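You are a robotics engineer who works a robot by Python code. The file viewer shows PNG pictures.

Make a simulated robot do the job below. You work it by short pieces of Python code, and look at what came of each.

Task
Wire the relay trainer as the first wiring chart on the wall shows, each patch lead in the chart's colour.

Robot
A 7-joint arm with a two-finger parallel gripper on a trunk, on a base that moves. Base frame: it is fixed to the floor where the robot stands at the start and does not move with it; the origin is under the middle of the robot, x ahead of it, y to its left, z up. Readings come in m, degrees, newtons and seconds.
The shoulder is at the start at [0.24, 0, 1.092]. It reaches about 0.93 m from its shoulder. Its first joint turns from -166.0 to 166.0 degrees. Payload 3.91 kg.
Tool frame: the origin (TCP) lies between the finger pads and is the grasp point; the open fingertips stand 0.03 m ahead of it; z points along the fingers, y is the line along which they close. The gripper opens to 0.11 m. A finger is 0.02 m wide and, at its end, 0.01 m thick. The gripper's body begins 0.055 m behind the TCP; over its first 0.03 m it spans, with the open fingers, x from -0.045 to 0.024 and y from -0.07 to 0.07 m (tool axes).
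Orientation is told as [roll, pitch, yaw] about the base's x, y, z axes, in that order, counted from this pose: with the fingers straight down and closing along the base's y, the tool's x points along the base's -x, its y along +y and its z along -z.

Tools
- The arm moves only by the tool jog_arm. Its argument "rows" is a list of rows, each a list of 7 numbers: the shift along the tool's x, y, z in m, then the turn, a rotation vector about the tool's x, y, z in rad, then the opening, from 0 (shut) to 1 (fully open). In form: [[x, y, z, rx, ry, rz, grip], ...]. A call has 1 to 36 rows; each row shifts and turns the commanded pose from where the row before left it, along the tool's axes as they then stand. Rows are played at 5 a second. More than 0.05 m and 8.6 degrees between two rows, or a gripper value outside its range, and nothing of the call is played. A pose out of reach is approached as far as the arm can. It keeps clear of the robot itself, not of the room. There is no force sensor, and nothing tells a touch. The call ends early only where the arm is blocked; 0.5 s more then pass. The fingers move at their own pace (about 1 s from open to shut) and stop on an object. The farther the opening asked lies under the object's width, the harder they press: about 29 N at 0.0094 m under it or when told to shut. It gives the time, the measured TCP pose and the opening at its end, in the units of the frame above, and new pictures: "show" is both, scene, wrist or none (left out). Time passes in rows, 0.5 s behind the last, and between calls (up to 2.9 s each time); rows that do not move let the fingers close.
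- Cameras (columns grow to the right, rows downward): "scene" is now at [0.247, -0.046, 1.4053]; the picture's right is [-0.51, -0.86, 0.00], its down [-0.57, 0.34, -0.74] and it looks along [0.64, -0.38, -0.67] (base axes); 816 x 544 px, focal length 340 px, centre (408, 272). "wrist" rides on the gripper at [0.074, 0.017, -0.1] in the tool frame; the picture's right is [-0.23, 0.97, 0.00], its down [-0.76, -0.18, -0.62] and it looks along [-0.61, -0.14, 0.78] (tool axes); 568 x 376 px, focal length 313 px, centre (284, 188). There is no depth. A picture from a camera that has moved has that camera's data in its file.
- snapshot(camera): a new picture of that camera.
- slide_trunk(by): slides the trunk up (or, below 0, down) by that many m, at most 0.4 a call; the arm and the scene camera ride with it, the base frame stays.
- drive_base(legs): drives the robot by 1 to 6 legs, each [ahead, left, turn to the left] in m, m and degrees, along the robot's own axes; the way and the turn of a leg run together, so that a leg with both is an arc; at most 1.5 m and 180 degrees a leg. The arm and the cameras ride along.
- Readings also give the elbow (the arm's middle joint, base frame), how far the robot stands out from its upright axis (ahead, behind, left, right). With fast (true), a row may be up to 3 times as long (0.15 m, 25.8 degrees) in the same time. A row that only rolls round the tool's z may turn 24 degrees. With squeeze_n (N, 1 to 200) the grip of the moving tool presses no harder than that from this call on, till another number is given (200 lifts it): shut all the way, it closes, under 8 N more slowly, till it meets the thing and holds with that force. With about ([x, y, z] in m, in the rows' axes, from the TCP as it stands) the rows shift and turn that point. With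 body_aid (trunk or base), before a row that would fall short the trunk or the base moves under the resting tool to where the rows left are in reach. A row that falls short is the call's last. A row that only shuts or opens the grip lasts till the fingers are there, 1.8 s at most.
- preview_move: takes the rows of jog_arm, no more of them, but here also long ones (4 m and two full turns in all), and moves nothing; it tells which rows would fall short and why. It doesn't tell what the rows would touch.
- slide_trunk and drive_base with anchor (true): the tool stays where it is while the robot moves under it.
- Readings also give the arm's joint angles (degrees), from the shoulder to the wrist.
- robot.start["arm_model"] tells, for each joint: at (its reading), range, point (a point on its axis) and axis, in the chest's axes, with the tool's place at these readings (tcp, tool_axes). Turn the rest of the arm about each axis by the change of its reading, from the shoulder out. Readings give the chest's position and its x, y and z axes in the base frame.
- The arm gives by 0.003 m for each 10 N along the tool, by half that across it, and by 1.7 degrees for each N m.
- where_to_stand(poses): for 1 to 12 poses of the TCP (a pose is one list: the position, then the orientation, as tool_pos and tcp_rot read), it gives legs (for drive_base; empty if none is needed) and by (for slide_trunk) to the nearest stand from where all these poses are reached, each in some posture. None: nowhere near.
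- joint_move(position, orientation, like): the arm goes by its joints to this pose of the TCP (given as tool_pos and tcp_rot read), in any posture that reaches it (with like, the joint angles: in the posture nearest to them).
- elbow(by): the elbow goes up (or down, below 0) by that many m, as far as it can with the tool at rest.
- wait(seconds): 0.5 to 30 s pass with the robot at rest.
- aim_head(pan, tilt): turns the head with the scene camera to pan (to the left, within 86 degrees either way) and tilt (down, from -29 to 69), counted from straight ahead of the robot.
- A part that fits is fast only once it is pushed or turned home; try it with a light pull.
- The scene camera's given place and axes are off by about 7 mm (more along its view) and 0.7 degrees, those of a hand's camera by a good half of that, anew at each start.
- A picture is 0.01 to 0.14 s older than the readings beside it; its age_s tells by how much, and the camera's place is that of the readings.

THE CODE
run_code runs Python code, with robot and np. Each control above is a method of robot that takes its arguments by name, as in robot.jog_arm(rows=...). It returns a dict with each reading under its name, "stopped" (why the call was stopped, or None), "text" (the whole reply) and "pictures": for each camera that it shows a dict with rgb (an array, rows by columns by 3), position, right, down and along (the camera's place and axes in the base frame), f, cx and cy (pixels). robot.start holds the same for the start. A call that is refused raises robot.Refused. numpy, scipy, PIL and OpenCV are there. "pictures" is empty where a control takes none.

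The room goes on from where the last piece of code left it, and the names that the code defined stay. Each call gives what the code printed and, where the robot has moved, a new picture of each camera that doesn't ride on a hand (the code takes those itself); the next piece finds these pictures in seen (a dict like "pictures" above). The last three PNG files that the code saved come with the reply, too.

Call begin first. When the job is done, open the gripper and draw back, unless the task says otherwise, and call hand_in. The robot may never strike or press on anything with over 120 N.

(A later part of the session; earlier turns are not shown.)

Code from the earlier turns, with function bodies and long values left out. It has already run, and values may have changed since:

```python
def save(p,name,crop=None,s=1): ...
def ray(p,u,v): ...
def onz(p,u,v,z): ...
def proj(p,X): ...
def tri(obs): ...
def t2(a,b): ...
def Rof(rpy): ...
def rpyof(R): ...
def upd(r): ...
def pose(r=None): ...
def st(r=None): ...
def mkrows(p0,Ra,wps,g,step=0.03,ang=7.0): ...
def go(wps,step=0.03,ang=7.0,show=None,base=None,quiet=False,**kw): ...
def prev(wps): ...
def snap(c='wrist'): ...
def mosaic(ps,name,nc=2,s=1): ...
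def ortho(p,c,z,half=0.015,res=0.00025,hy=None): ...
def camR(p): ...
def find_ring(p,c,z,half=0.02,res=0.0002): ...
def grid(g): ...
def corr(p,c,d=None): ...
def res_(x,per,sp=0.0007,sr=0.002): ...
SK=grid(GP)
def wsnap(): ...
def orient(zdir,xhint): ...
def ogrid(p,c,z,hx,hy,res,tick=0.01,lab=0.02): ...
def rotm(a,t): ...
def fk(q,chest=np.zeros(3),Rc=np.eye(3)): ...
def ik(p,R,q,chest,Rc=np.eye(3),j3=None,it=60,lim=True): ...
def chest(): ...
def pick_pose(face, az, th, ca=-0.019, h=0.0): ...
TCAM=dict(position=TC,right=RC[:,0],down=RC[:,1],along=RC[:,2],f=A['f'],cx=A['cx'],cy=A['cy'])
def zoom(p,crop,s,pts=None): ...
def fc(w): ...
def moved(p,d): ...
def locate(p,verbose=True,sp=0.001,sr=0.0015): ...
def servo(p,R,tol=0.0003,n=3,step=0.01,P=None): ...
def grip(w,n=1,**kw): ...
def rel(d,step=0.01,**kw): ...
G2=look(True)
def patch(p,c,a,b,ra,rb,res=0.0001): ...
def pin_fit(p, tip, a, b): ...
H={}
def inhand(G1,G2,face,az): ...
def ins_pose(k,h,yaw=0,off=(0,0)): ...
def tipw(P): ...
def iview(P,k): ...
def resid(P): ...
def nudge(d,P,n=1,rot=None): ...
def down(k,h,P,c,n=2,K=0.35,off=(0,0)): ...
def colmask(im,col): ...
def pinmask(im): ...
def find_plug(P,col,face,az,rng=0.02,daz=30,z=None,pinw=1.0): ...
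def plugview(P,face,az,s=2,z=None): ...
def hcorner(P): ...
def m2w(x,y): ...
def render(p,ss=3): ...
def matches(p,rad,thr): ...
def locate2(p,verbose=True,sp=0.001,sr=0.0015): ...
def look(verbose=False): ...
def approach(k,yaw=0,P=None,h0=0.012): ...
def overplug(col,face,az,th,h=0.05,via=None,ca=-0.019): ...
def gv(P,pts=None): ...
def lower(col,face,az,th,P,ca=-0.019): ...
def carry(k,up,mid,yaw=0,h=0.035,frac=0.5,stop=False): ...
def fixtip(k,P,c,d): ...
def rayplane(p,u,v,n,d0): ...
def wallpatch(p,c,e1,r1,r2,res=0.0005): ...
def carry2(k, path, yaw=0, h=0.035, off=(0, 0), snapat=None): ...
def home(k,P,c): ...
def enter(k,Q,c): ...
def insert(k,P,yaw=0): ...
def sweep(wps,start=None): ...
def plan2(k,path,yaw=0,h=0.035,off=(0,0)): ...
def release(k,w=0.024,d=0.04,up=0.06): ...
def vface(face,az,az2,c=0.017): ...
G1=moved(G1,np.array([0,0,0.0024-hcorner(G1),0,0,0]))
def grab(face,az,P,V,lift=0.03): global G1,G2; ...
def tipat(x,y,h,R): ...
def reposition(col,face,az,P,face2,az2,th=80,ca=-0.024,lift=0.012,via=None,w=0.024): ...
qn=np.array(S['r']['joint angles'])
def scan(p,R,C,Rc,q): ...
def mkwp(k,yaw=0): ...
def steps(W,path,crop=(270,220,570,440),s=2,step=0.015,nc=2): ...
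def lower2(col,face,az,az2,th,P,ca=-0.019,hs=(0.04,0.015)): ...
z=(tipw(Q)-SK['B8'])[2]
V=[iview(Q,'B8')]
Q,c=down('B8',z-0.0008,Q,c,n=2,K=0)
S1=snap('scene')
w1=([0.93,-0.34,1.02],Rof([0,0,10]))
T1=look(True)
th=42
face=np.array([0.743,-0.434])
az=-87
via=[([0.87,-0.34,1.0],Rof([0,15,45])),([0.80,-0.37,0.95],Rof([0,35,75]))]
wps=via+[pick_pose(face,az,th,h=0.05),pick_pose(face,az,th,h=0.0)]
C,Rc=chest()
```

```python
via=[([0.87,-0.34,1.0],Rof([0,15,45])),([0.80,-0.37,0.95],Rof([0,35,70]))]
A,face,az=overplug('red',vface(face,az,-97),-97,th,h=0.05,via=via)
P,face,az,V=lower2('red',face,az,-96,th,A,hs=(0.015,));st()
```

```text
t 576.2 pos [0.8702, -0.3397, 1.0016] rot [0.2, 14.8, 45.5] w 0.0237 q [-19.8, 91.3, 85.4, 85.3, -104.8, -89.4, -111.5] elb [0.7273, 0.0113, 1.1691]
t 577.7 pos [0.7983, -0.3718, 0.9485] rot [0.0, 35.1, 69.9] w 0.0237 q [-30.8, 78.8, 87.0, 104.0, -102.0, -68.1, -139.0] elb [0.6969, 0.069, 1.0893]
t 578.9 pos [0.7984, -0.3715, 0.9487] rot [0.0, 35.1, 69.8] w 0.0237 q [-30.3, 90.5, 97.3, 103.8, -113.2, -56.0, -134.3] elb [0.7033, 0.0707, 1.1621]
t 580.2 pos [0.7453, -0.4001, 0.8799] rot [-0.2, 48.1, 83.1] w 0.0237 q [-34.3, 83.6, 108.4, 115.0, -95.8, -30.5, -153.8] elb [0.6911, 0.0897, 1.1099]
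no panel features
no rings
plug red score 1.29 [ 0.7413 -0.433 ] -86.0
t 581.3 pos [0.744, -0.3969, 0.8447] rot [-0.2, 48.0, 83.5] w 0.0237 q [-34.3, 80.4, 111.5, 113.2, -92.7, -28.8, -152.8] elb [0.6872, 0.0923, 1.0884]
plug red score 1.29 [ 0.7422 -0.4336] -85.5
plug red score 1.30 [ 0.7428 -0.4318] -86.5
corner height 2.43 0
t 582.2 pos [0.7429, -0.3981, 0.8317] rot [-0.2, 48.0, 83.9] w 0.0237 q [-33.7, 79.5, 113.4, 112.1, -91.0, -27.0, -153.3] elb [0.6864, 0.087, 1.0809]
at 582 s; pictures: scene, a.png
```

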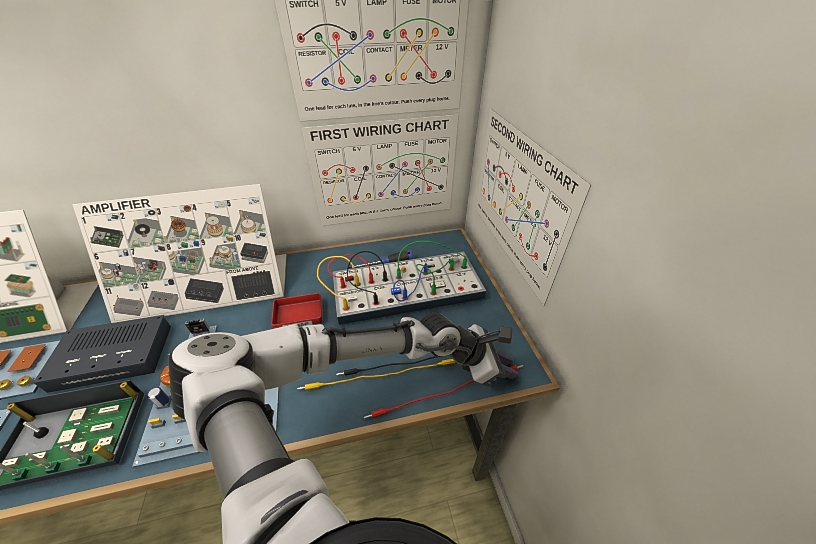

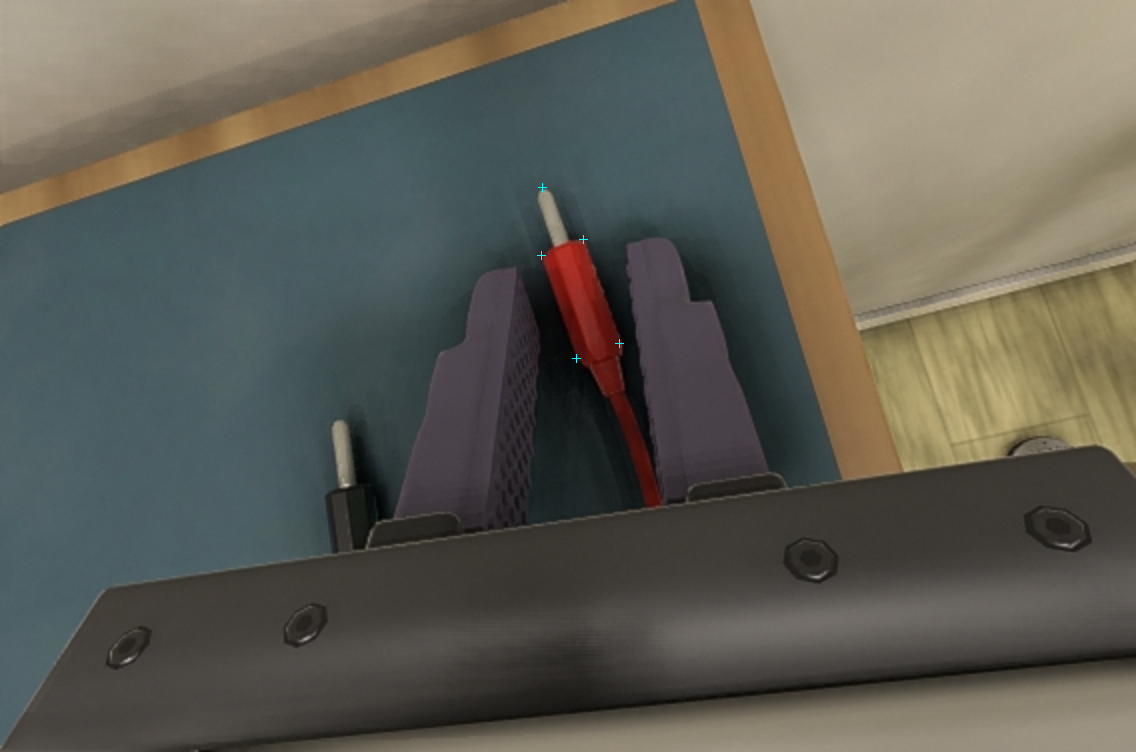

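```python
def grab2(face,az,P,V):
    grab(face,az,P,V)
    if hcorner(G1)>0.0011:
        print('re-seat');rel([0,0,-0.029],step=0.008);P=look();V=[gv(P)]
        face=tipw(P)[:2]-0.0173*np.array([np.cos(np.radians(az)),np.sin(np.radians(az))]);grab(face,az,P,V)
    st()
grab2(vface(face,az,-96),-96,P,V)
W=mkwp('F8')
path=[([0.745,-0.33,0.93],0.02),([0.74,-0.25,1.02],0.05),([0.76,-0.19,1.075],0.05),([0.78,-0.17,1.125],0.05),([0.87,-0.165,1.122],0.05),([0.872,-0.23,1.098],0.05),([0.872,-0.26,1.075],0.05),([0.872,-0.33,1.025],0.1),([0.885,-0.385,0.965],0.3),([0.92,-0.395,0.935],0.65),([0.96,-0.39,0.925],0.92)]
plan2('F8',path,0)
```

```text
pinch 0.0106 2.37
no panel features
no rings
grip 0.0099 corner 0.2 -0.71 sd 0.7
in hand [0.0195 0.0005 0.0545] [0.6643 0.     0.7474] {'da': np.float64(1.15), 'db': np.float64(-1.73), 'ang': np.float64(-0.5), 'width': np.float64(3.7)} px [280.5362  85.0698]
in hand [0.0195 0.0006 0.0545] [0.6643 0.     0.7474] {'da': np.float64(1.15), 'db': np.float64(-1.72), 'ang': np.float64(-0.0), 'width': np.float64(4.1)} px [280.6007  85.0552]
t 586.8 pos [0.7408, -0.3972, 0.8556] rot [0.0, 48.2, 84.2] w 0.0099 q [-34.4, 81.9, 111.5, 114.4, -92.2, -28.0, -155.1] elb [0.6869, 0.0908, 1.1016]
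max x 0.964 min y -0.47 min z 0.857 max y by poster None
every row is in reach
at 587 s; pictures: scene, b.png
```

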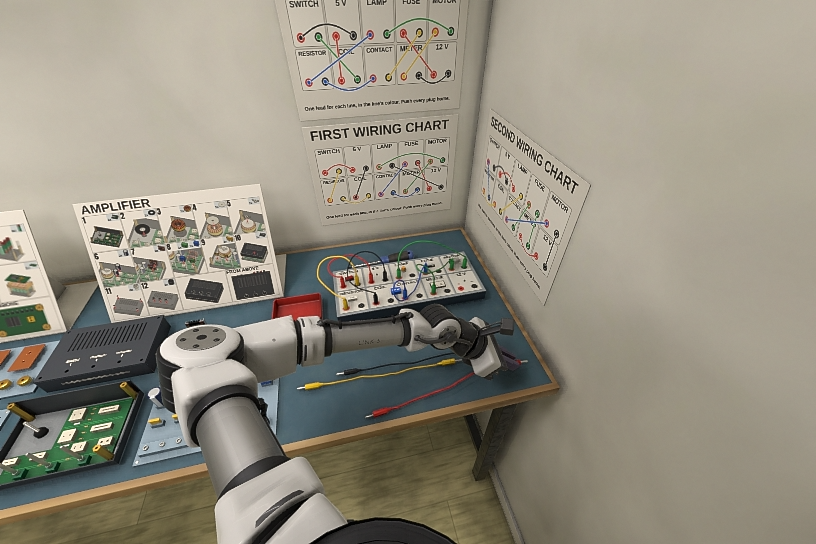

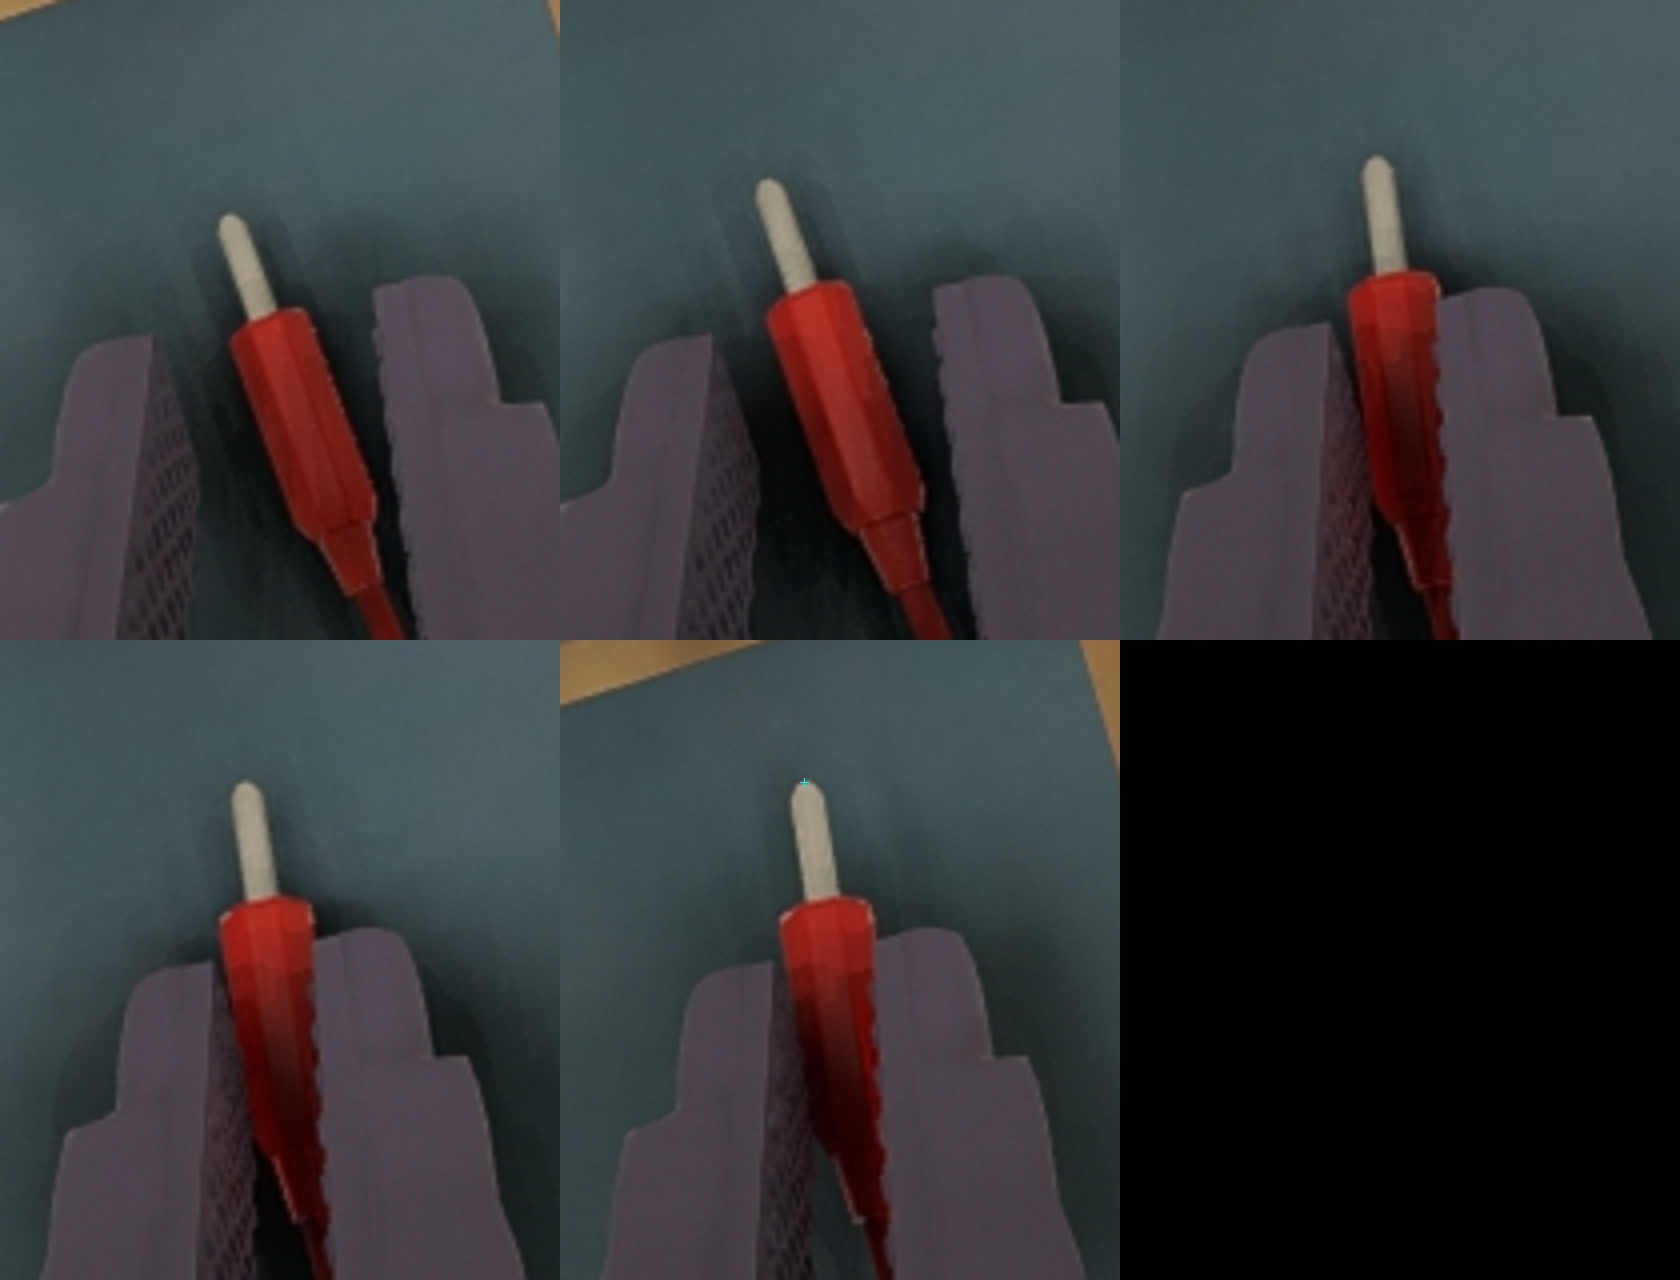

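```python
steps(W,[([0.75,-0.34,0.93],0.02),([0.755,-0.26,1.02],0.05),([0.755,-0.19,1.085],0.05),([0.76,-0.17,1.13],0.05),([0.87,-0.16,1.125],0.05)],s=2,step=0.012,nc=3);
```

```text
t 589.2 pos [0.7504, -0.3431, 0.9505] rot [-1.3, 46.7, 81.9] w 0.0099 q [-44.0, 88.5, 100.6, 121.3, -104.6, -38.7, -149.0] elb [0.6559, 0.1451, 1.1494]
t 591.9 pos [0.7544, -0.2635, 1.0416] rot [-4.9, 44.5, 77.7] w 0.0099 q [-57.0, 93.5, 87.6, 125.0, -118.6, -51.3, -139.2] elb [0.603, 0.2029, 1.1867]
t 594.9 pos [0.7533, -0.1924, 1.1074] rot [-4.3, 43.9, 77.8] w 0.0099 q [-66.0, 93.8, 77.4, 123.2, -128.6, -63.8, -133.2] elb [0.5526, 0.2349, 1.1942]
t 597.1 pos [0.7594, -0.1733, 1.151] rot [-4.0, 44.6, 77.9] w 0.0099 q [-67.1, 95.4, 72.1, 119.6, -133.7, -69.0, -132.1] elb [0.5471, 0.2362, 1.2121]
t 600.3 pos [0.8701, -0.1625, 1.1475] rot [-4.8, 44.7, 77.7] w 0.0099 q [-55.7, 95.8, 75.7, 97.4, -133.1, -75.1, -122.5] elb [0.6068, 0.198, 1.2079]
at 601 s; pictures: scene, a.png
```

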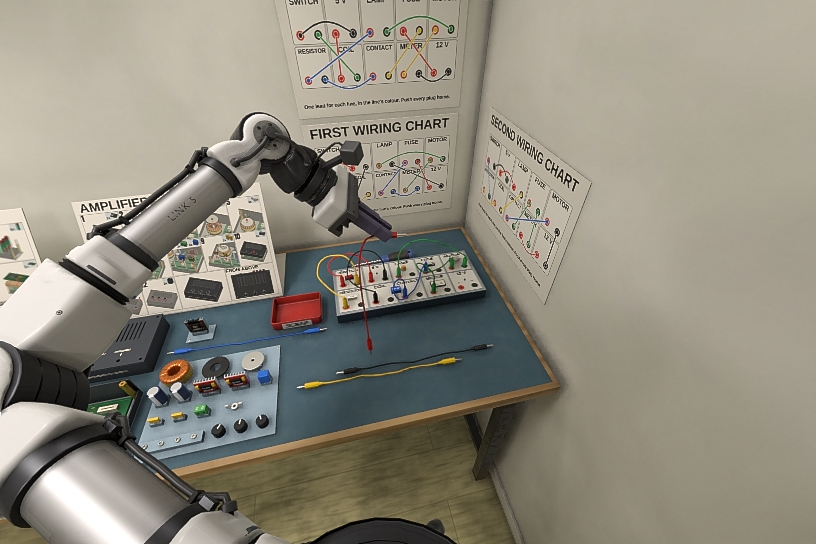

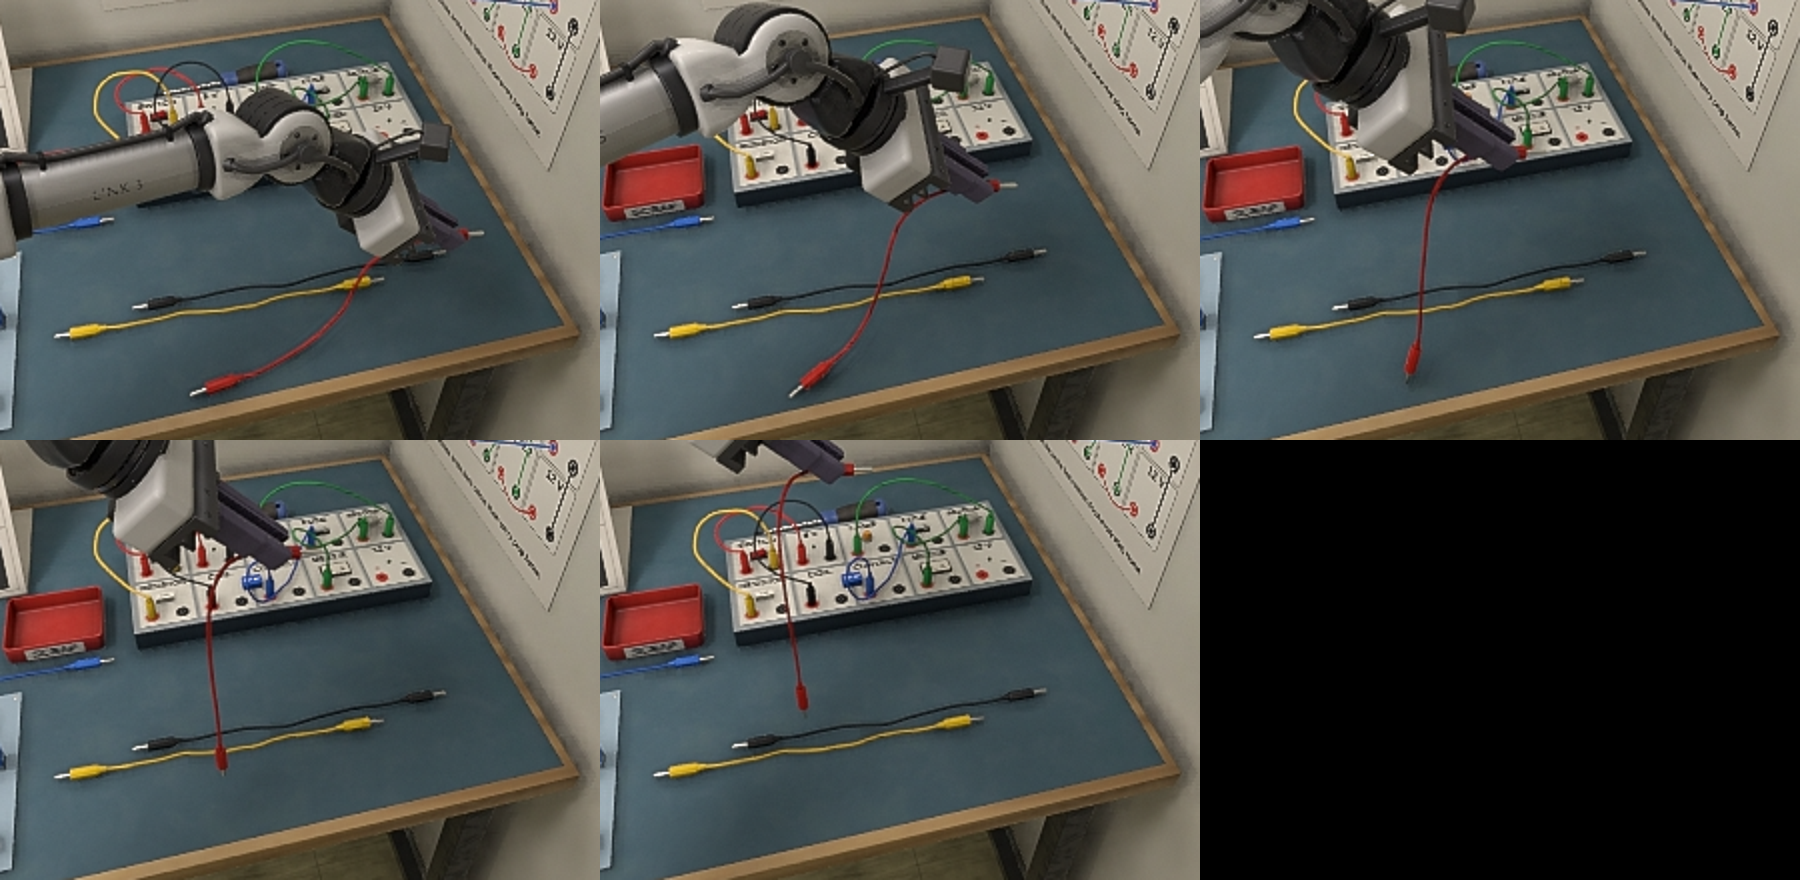

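```python
S1=snap('scene');save(zoom(S1,(320,210,440,380),7),'a.png')
for z in (0.80,0.81,0.82,0.83):print(onz(S1,371.5,357.5,z))
print(tipw(look()))
```

```text
[ 0.8511 -0.1389  0.8   ]
[ 0.8443 -0.1384  0.81  ]
[ 0.8375 -0.1379  0.82  ]
[ 0.8307 -0.1373  0.83  ]
[ 0.8622 -0.2141  1.1242]
at 604 s; pictures: a.png
```

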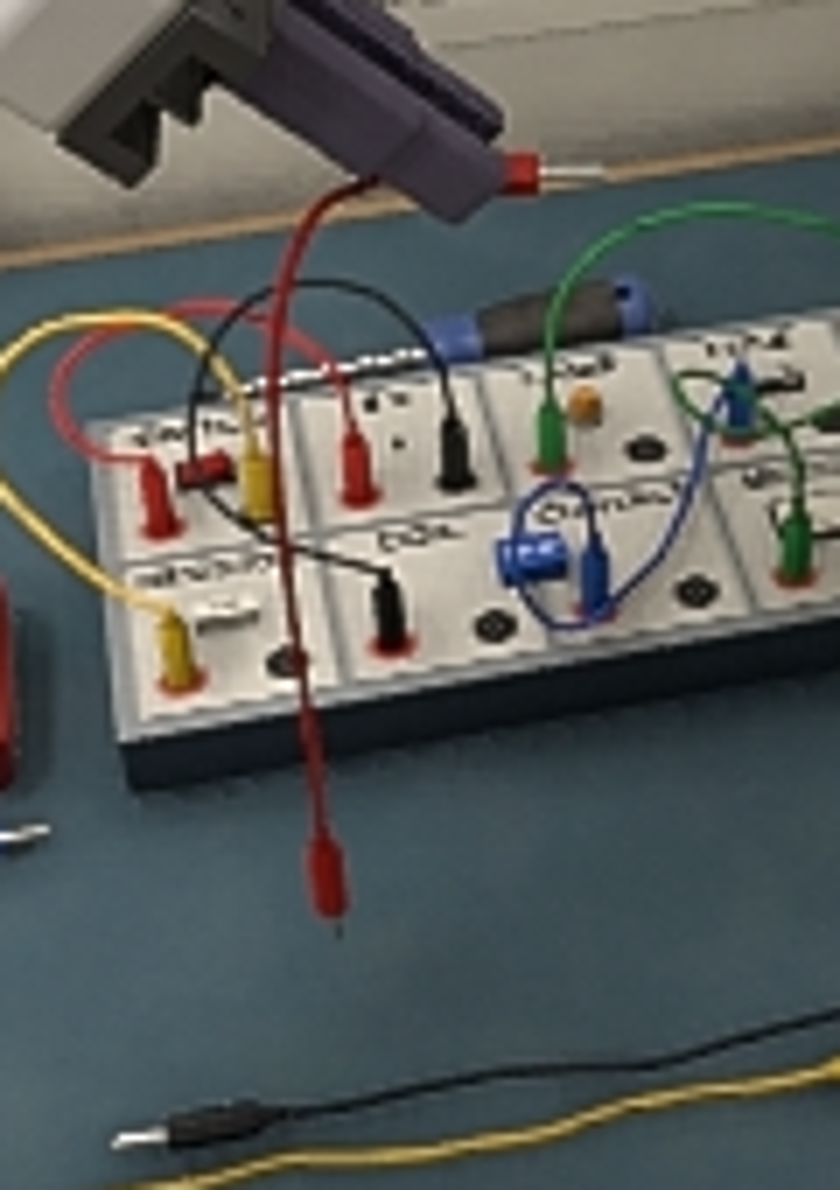

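```python
steps(W,[([0.866,-0.175,1.118],0.05),([0.866,-0.235,1.098],0.05),([0.866,-0.265,1.075],0.05),([0.862,-0.325,1.025],0.1)],s=3,step=0.008);
```

```text
t 604.5 pos [0.8641, -0.1766, 1.1385] rot [-4.0, 44.1, 77.7] w 0.0099 q [-54.7, 95.7, 76.5, 98.9, -132.1, -73.8, -123.9] elb [0.6104, 0.1924, 1.2062]
t 607.3 pos [0.8641, -0.2389, 1.1217] rot [-4.7, 44.5, 77.7] w 0.0098 q [-48.9, 95.6, 79.3, 100.7, -128.7, -66.7, -128.7] elb [0.6362, 0.1673, 1.2017]
t 609.4 pos [0.8658, -0.2674, 1.095] rot [-4.7, 44.6, 77.7] w 0.0098 q [-45.7, 94.1, 81.9, 101.1, -125.7, -63.2, -130.3] elb [0.6513, 0.1506, 1.194]
t 611.9 pos [0.8594, -0.3286, 1.0464] rot [-7.4, 40.4, 72.3] w 0.0098 q [-37.5, 95.0, 87.7, 100.7, -120.2, -57.8, -131.4] elb [0.6803, 0.1114, 1.1905]
at 612 s; pictures: scene, a.png
```

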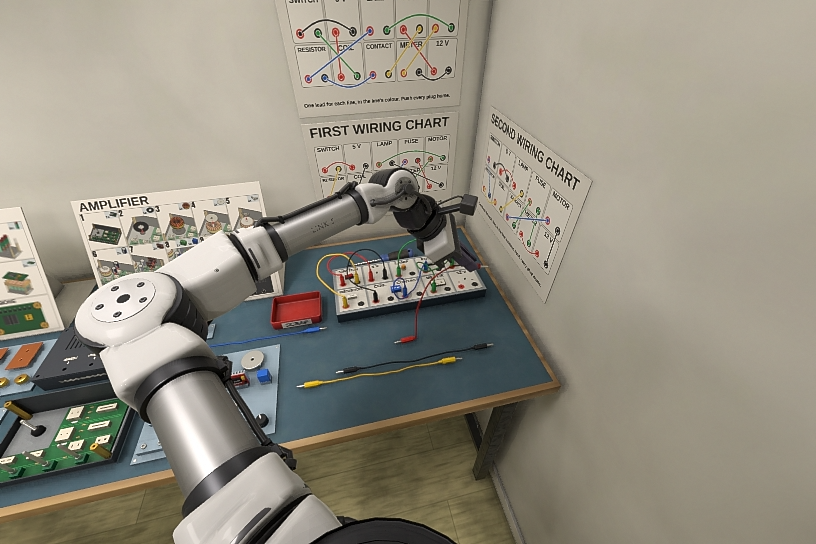

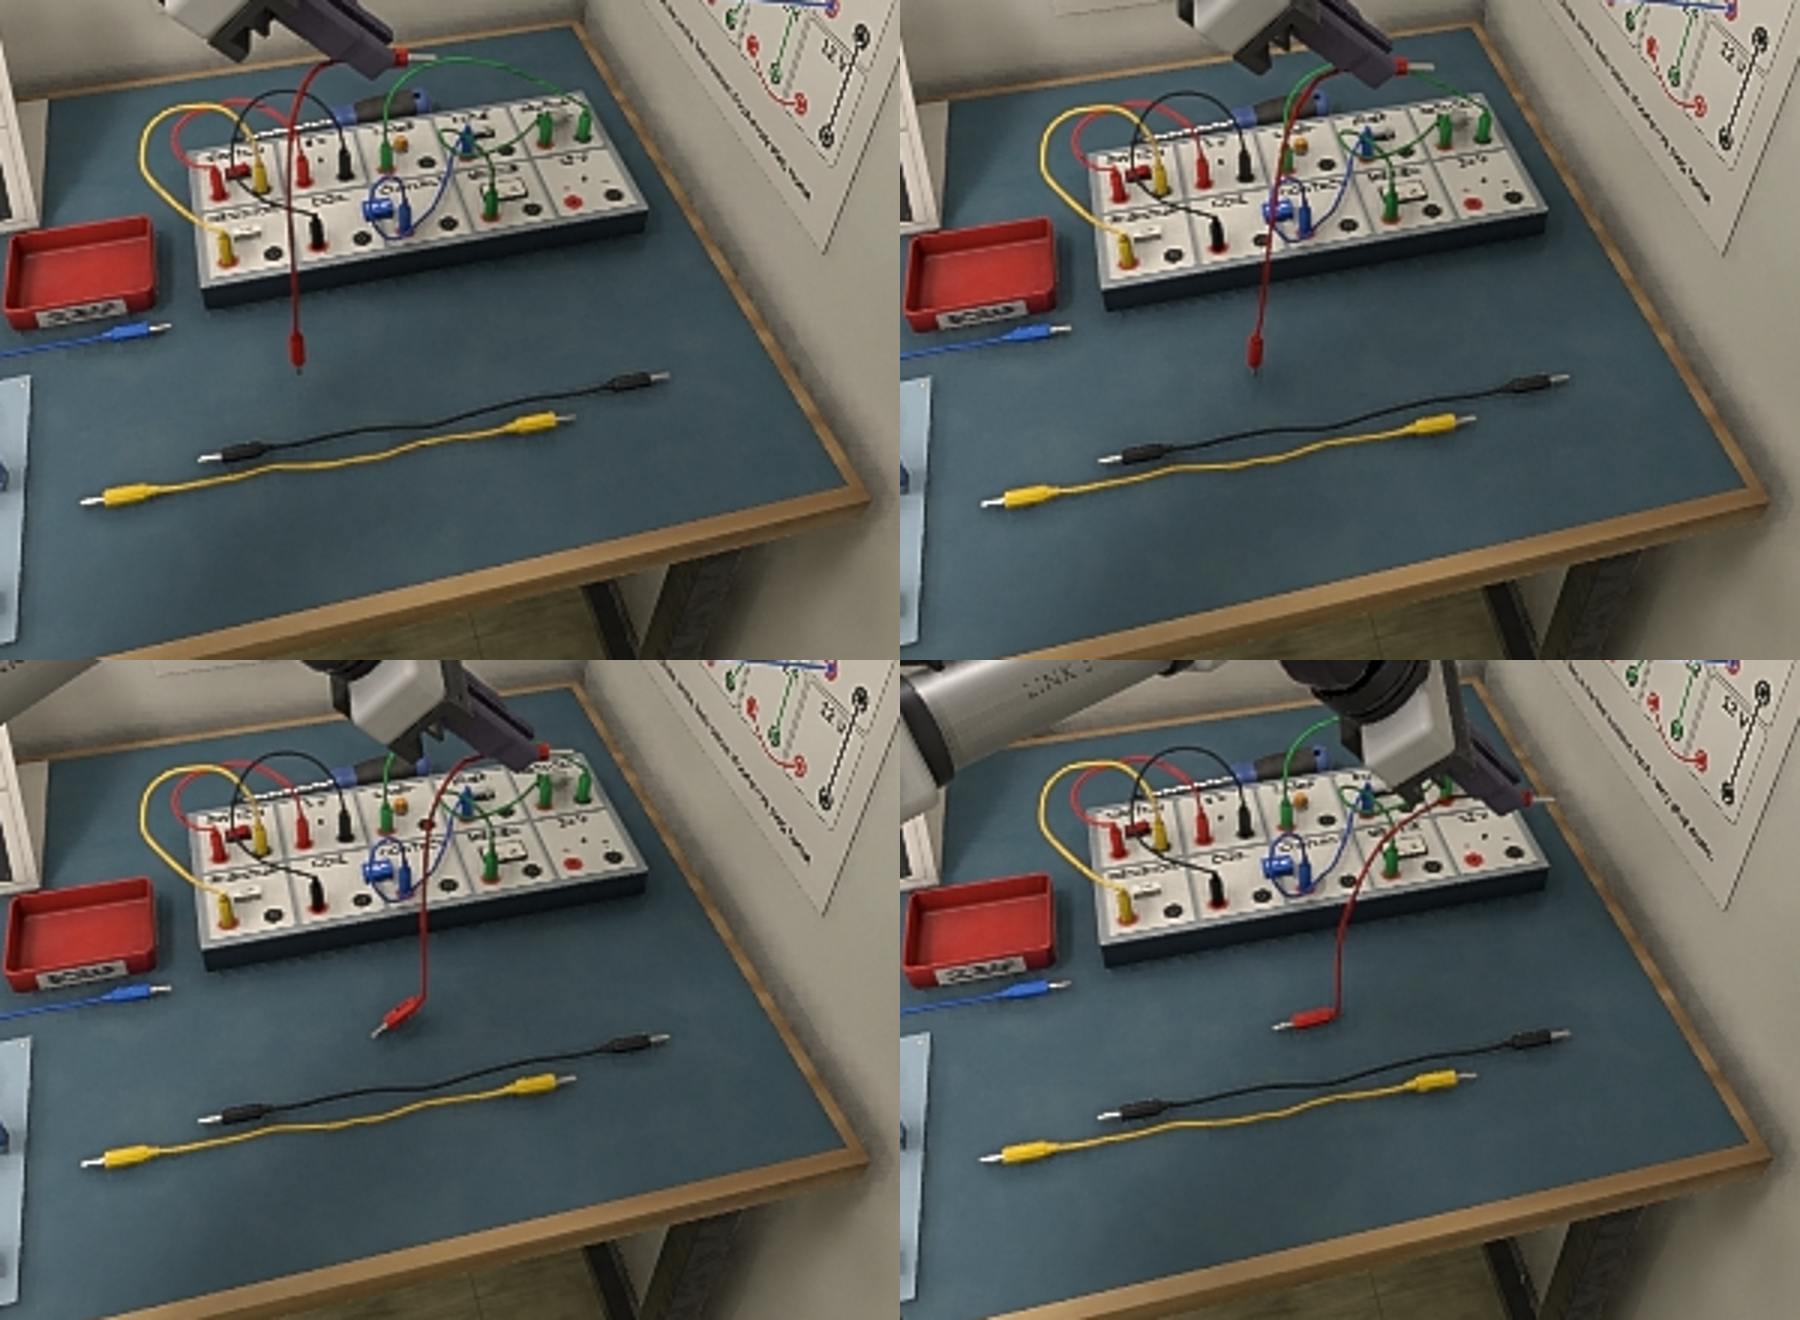

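```python
steps(W,[([0.875,-0.365,0.96],0.3),([0.91,-0.375,0.925],0.65),([0.955,-0.38,0.915],0.92)],s=3,step=0.012)
go([ins_pose('F8',0.022,0)],step=0.012);B=look(True)
save(B,'b.png',s=2);save(np.hstack([gv(G2),gv(B,[proj(TCAM,H['tip'])])]),'c.png');print(tipw(B)-SK['F8'])
```

```text
t 613.8 pos [0.8648, -0.3724, 0.9784] rot [-16.1, 22.0, 54.5] w 0.0098 q [-26.3, 98.5, 97.1, 97.9, -106.7, -56.2, -125.0] elb [0.7096, 0.048, 1.2065]
t 615.8 pos [0.8938, -0.3817, 0.9343] rot [-16.7, -11.3, 31.4] w 0.0099 q [-14.4, 104.9, 108.7, 96.9, -85.0, -58.9, -115.5] elb [0.7229, -0.025, 1.2408]
t 617.2 pos [0.933, -0.3843, 0.9168] rot [-6.1, -35.8, 8.9] w 0.0099 q [-6.7, 106.9, 118.5, 95.8, -64.6, -60.9, -108.5] elb [0.7295, -0.0729, 1.245]
t 618.3 pos [0.9596, -0.3889, 0.9129] rot [0.0, -41.4, 0.0] w 0.0099 q [-3.8, 105.7, 121.2, 91.5, -59.2, -60.5, -103.7] elb [0.7308, -0.0857, 1.2363]
18 of 18 features; corr [ 0.5  -0.53 -0.3   0.61 -0.09  0.27] sd [0.09 0.14 0.15]
[-0.0005  0.0013  0.0227]
at 618 s; pictures: scene, a.png, b.png, c.png
```

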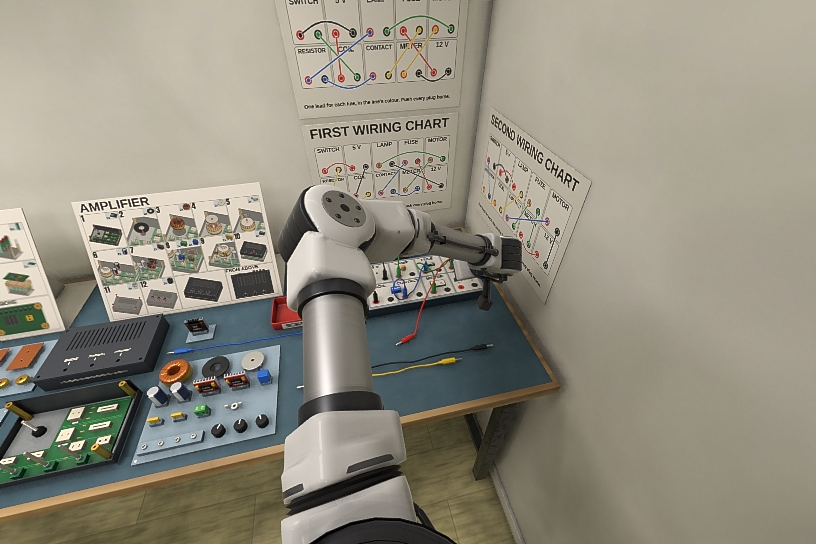

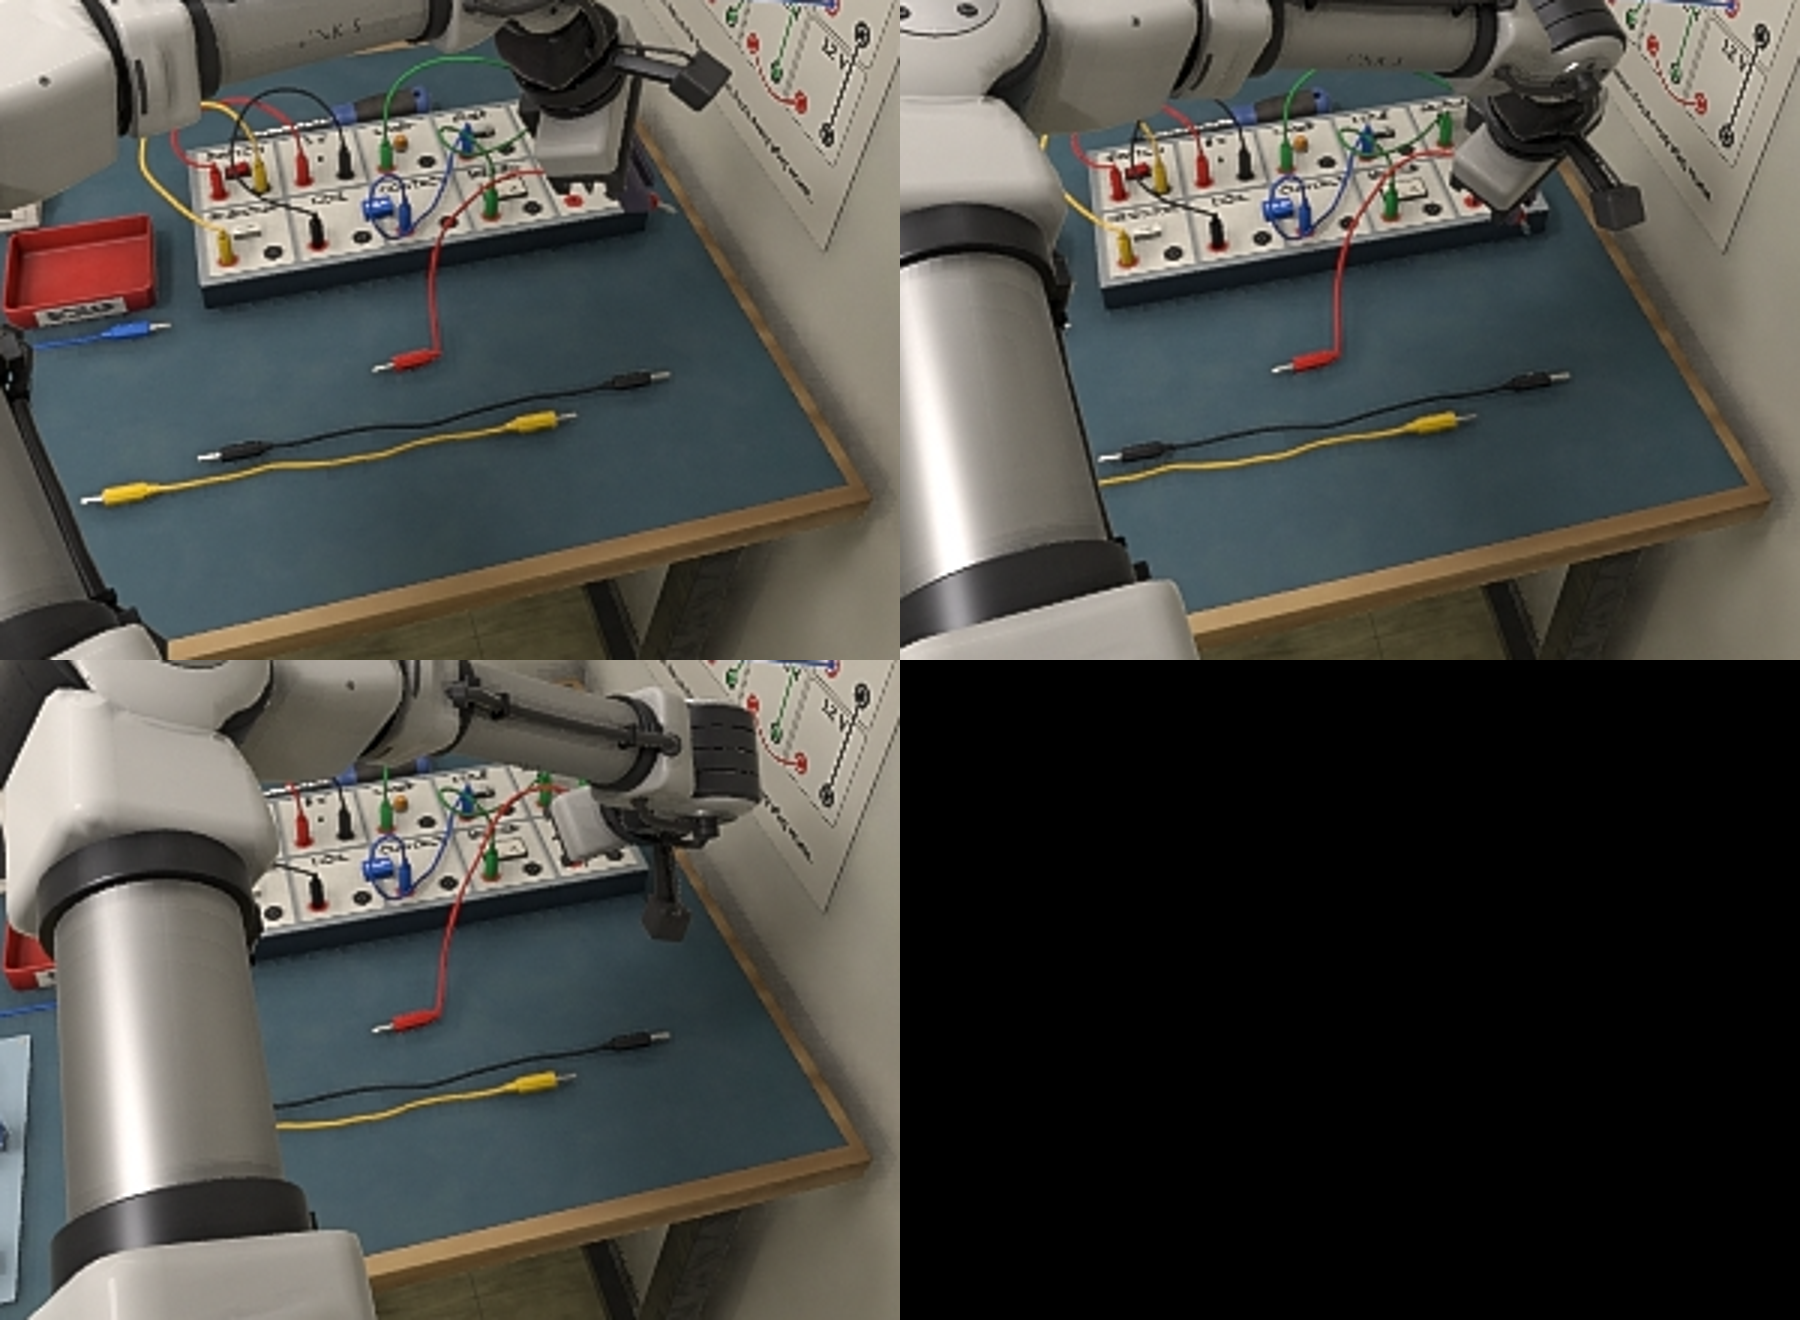

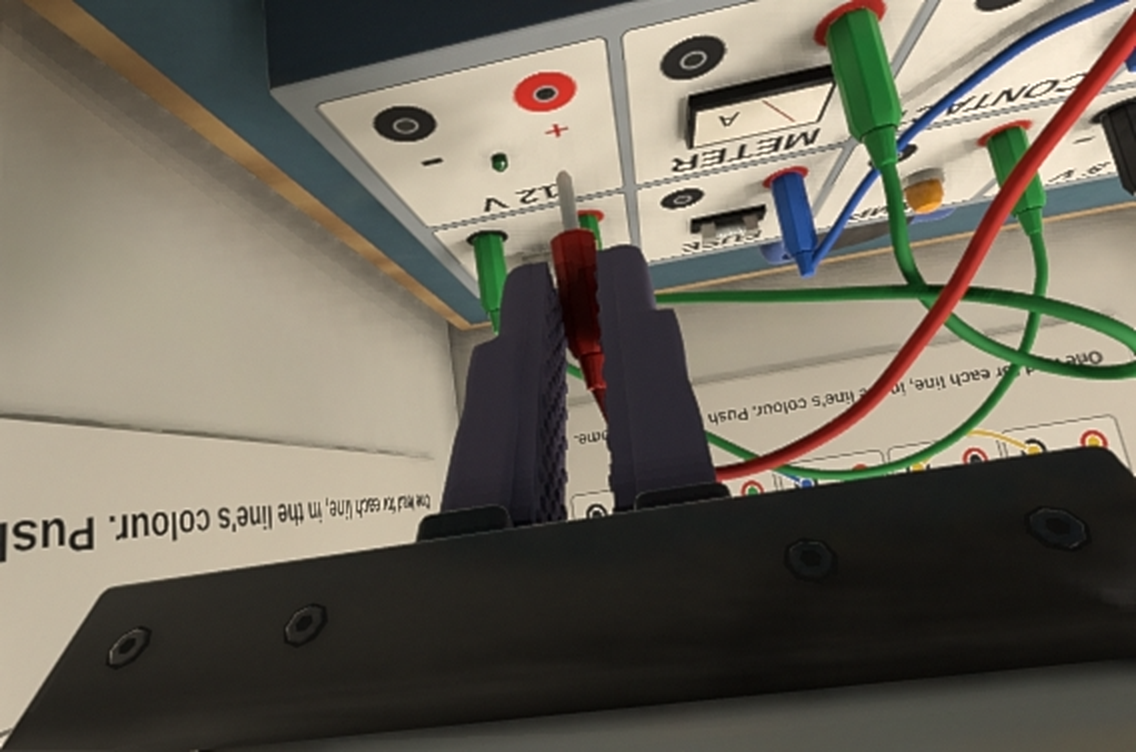

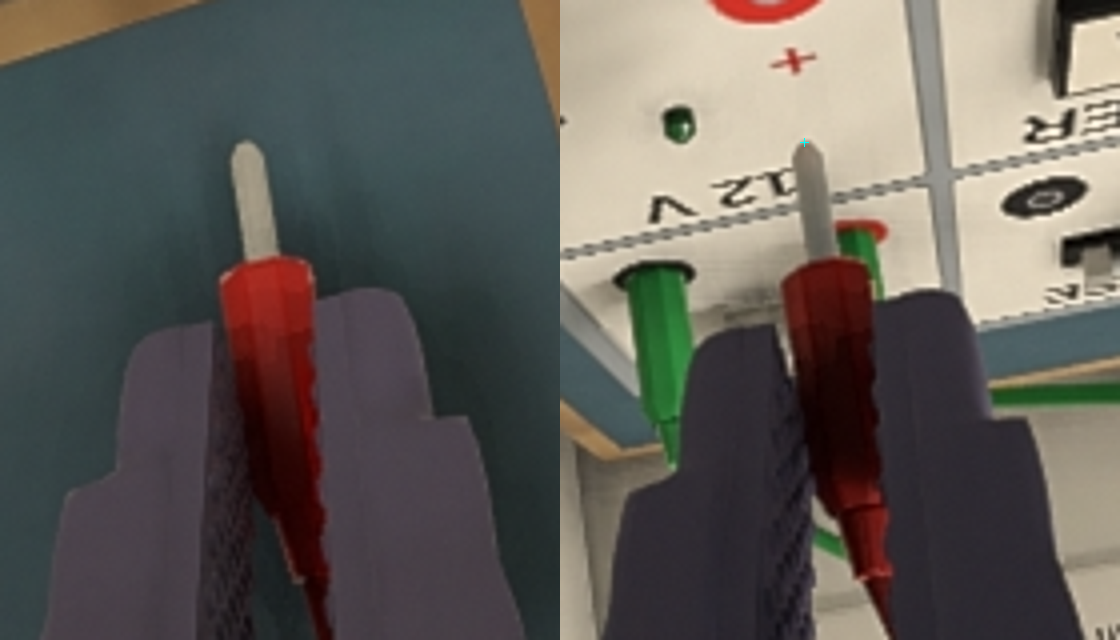

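```python
def home(k,P,c):
    V=[];zs=[];ok=False
    for h in (-0.011,-0.017,-0.0215,-0.0238,-0.0258,-0.0277,-0.0293):
        P,c=down(k,h,P,c,n=3 if h>-0.02 else 2,K=0);z=(tipw(P)-SK[k])[2];zs.append(z);V.append(iview(P,k))
        if len(zs)>=4 and z<-0.0167 and abs(zs[-1]-zs[-2])<0.0003 and h<-0.025: ok=True;break
        if z-h>0.0112: print('large lag');break
    P,c=down(k,zs[-1]-0.0008,P,c,n=2,K=0)
    mosaic(V[-4:],'c.png',nc=4,s=0.6);print('home' if ok else 'NOT SURE')
    return P,c,ok
Q,c,ok=insert('F8',B,0)
print(ok)
if ok:
    release('F8');S1=snap('scene');save(zoom(S1,(290,220,560,430),5),'b.png')
```

```text
tip at [ 0.75  0.37 11.83] axis [-0.26  0.05] 15
h 7.0: tip at [-0.17  0.33  6.27] cmd [0. 0. 7.] axis [-0.27  0.01] 15 rings, w 0.0099
h 3.0: tip at [ 0.51 -0.56  2.54] cmd [0. 0. 3.] axis [-0.27  0.06] 14 rings, w 0.0099
h -4.0: tip at [ 0.58 -0.01 -4.34] cmd [ 0.  0. -4.] axis [-0.07  0.11] 14 rings, w 0.0099
h -11.0: tip at [ 0.51  0.01 -9.59] cmd [  0.   0. -11.] axis [0.12 0.  ] 13 rings, w 0.0098
h -17.0: tip at [  0.62  -0.04 -12.93] cmd [  0.   0. -17.] axis [0.16 0.05] 10 rings, w 0.0098
h -21.5: tip at [  0.62  -0.14 -17.04] cmd [  0.    0.  -21.5] axis [ 0.34 -0.19] 7 rings, w 0.0098
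h -23.8: tip at [  0.59  -0.15 -17.86] cmd [  0.    0.  -23.8] axis [ 0.46 -0.22] 7 rings, w 0.0098
h -25.8: tip at [  0.6   -0.17 -17.86] cmd [  0.    0.  -25.8] axis [ 0.58 -0.23] 8 rings, w 0.0098
h -18.7: tip at [  0.58  -0.16 -17.88] cmd [  0.     0.   -18.66] axis [ 0.34 -0.22] 8 rings, w 0.0098
home
True
t 629.7 pos [0.9201, -0.3892, 0.9622] rot [-0.2, -41.4, 0.2] w 0.0236 q [-8.1, 108.3, 113.2, 100.5, -60.2, -68.3, -104.1] elb [0.7237, -0.0619, 1.2585]
at 630 s; pictures: scene, c.png, a.png, b.png
```

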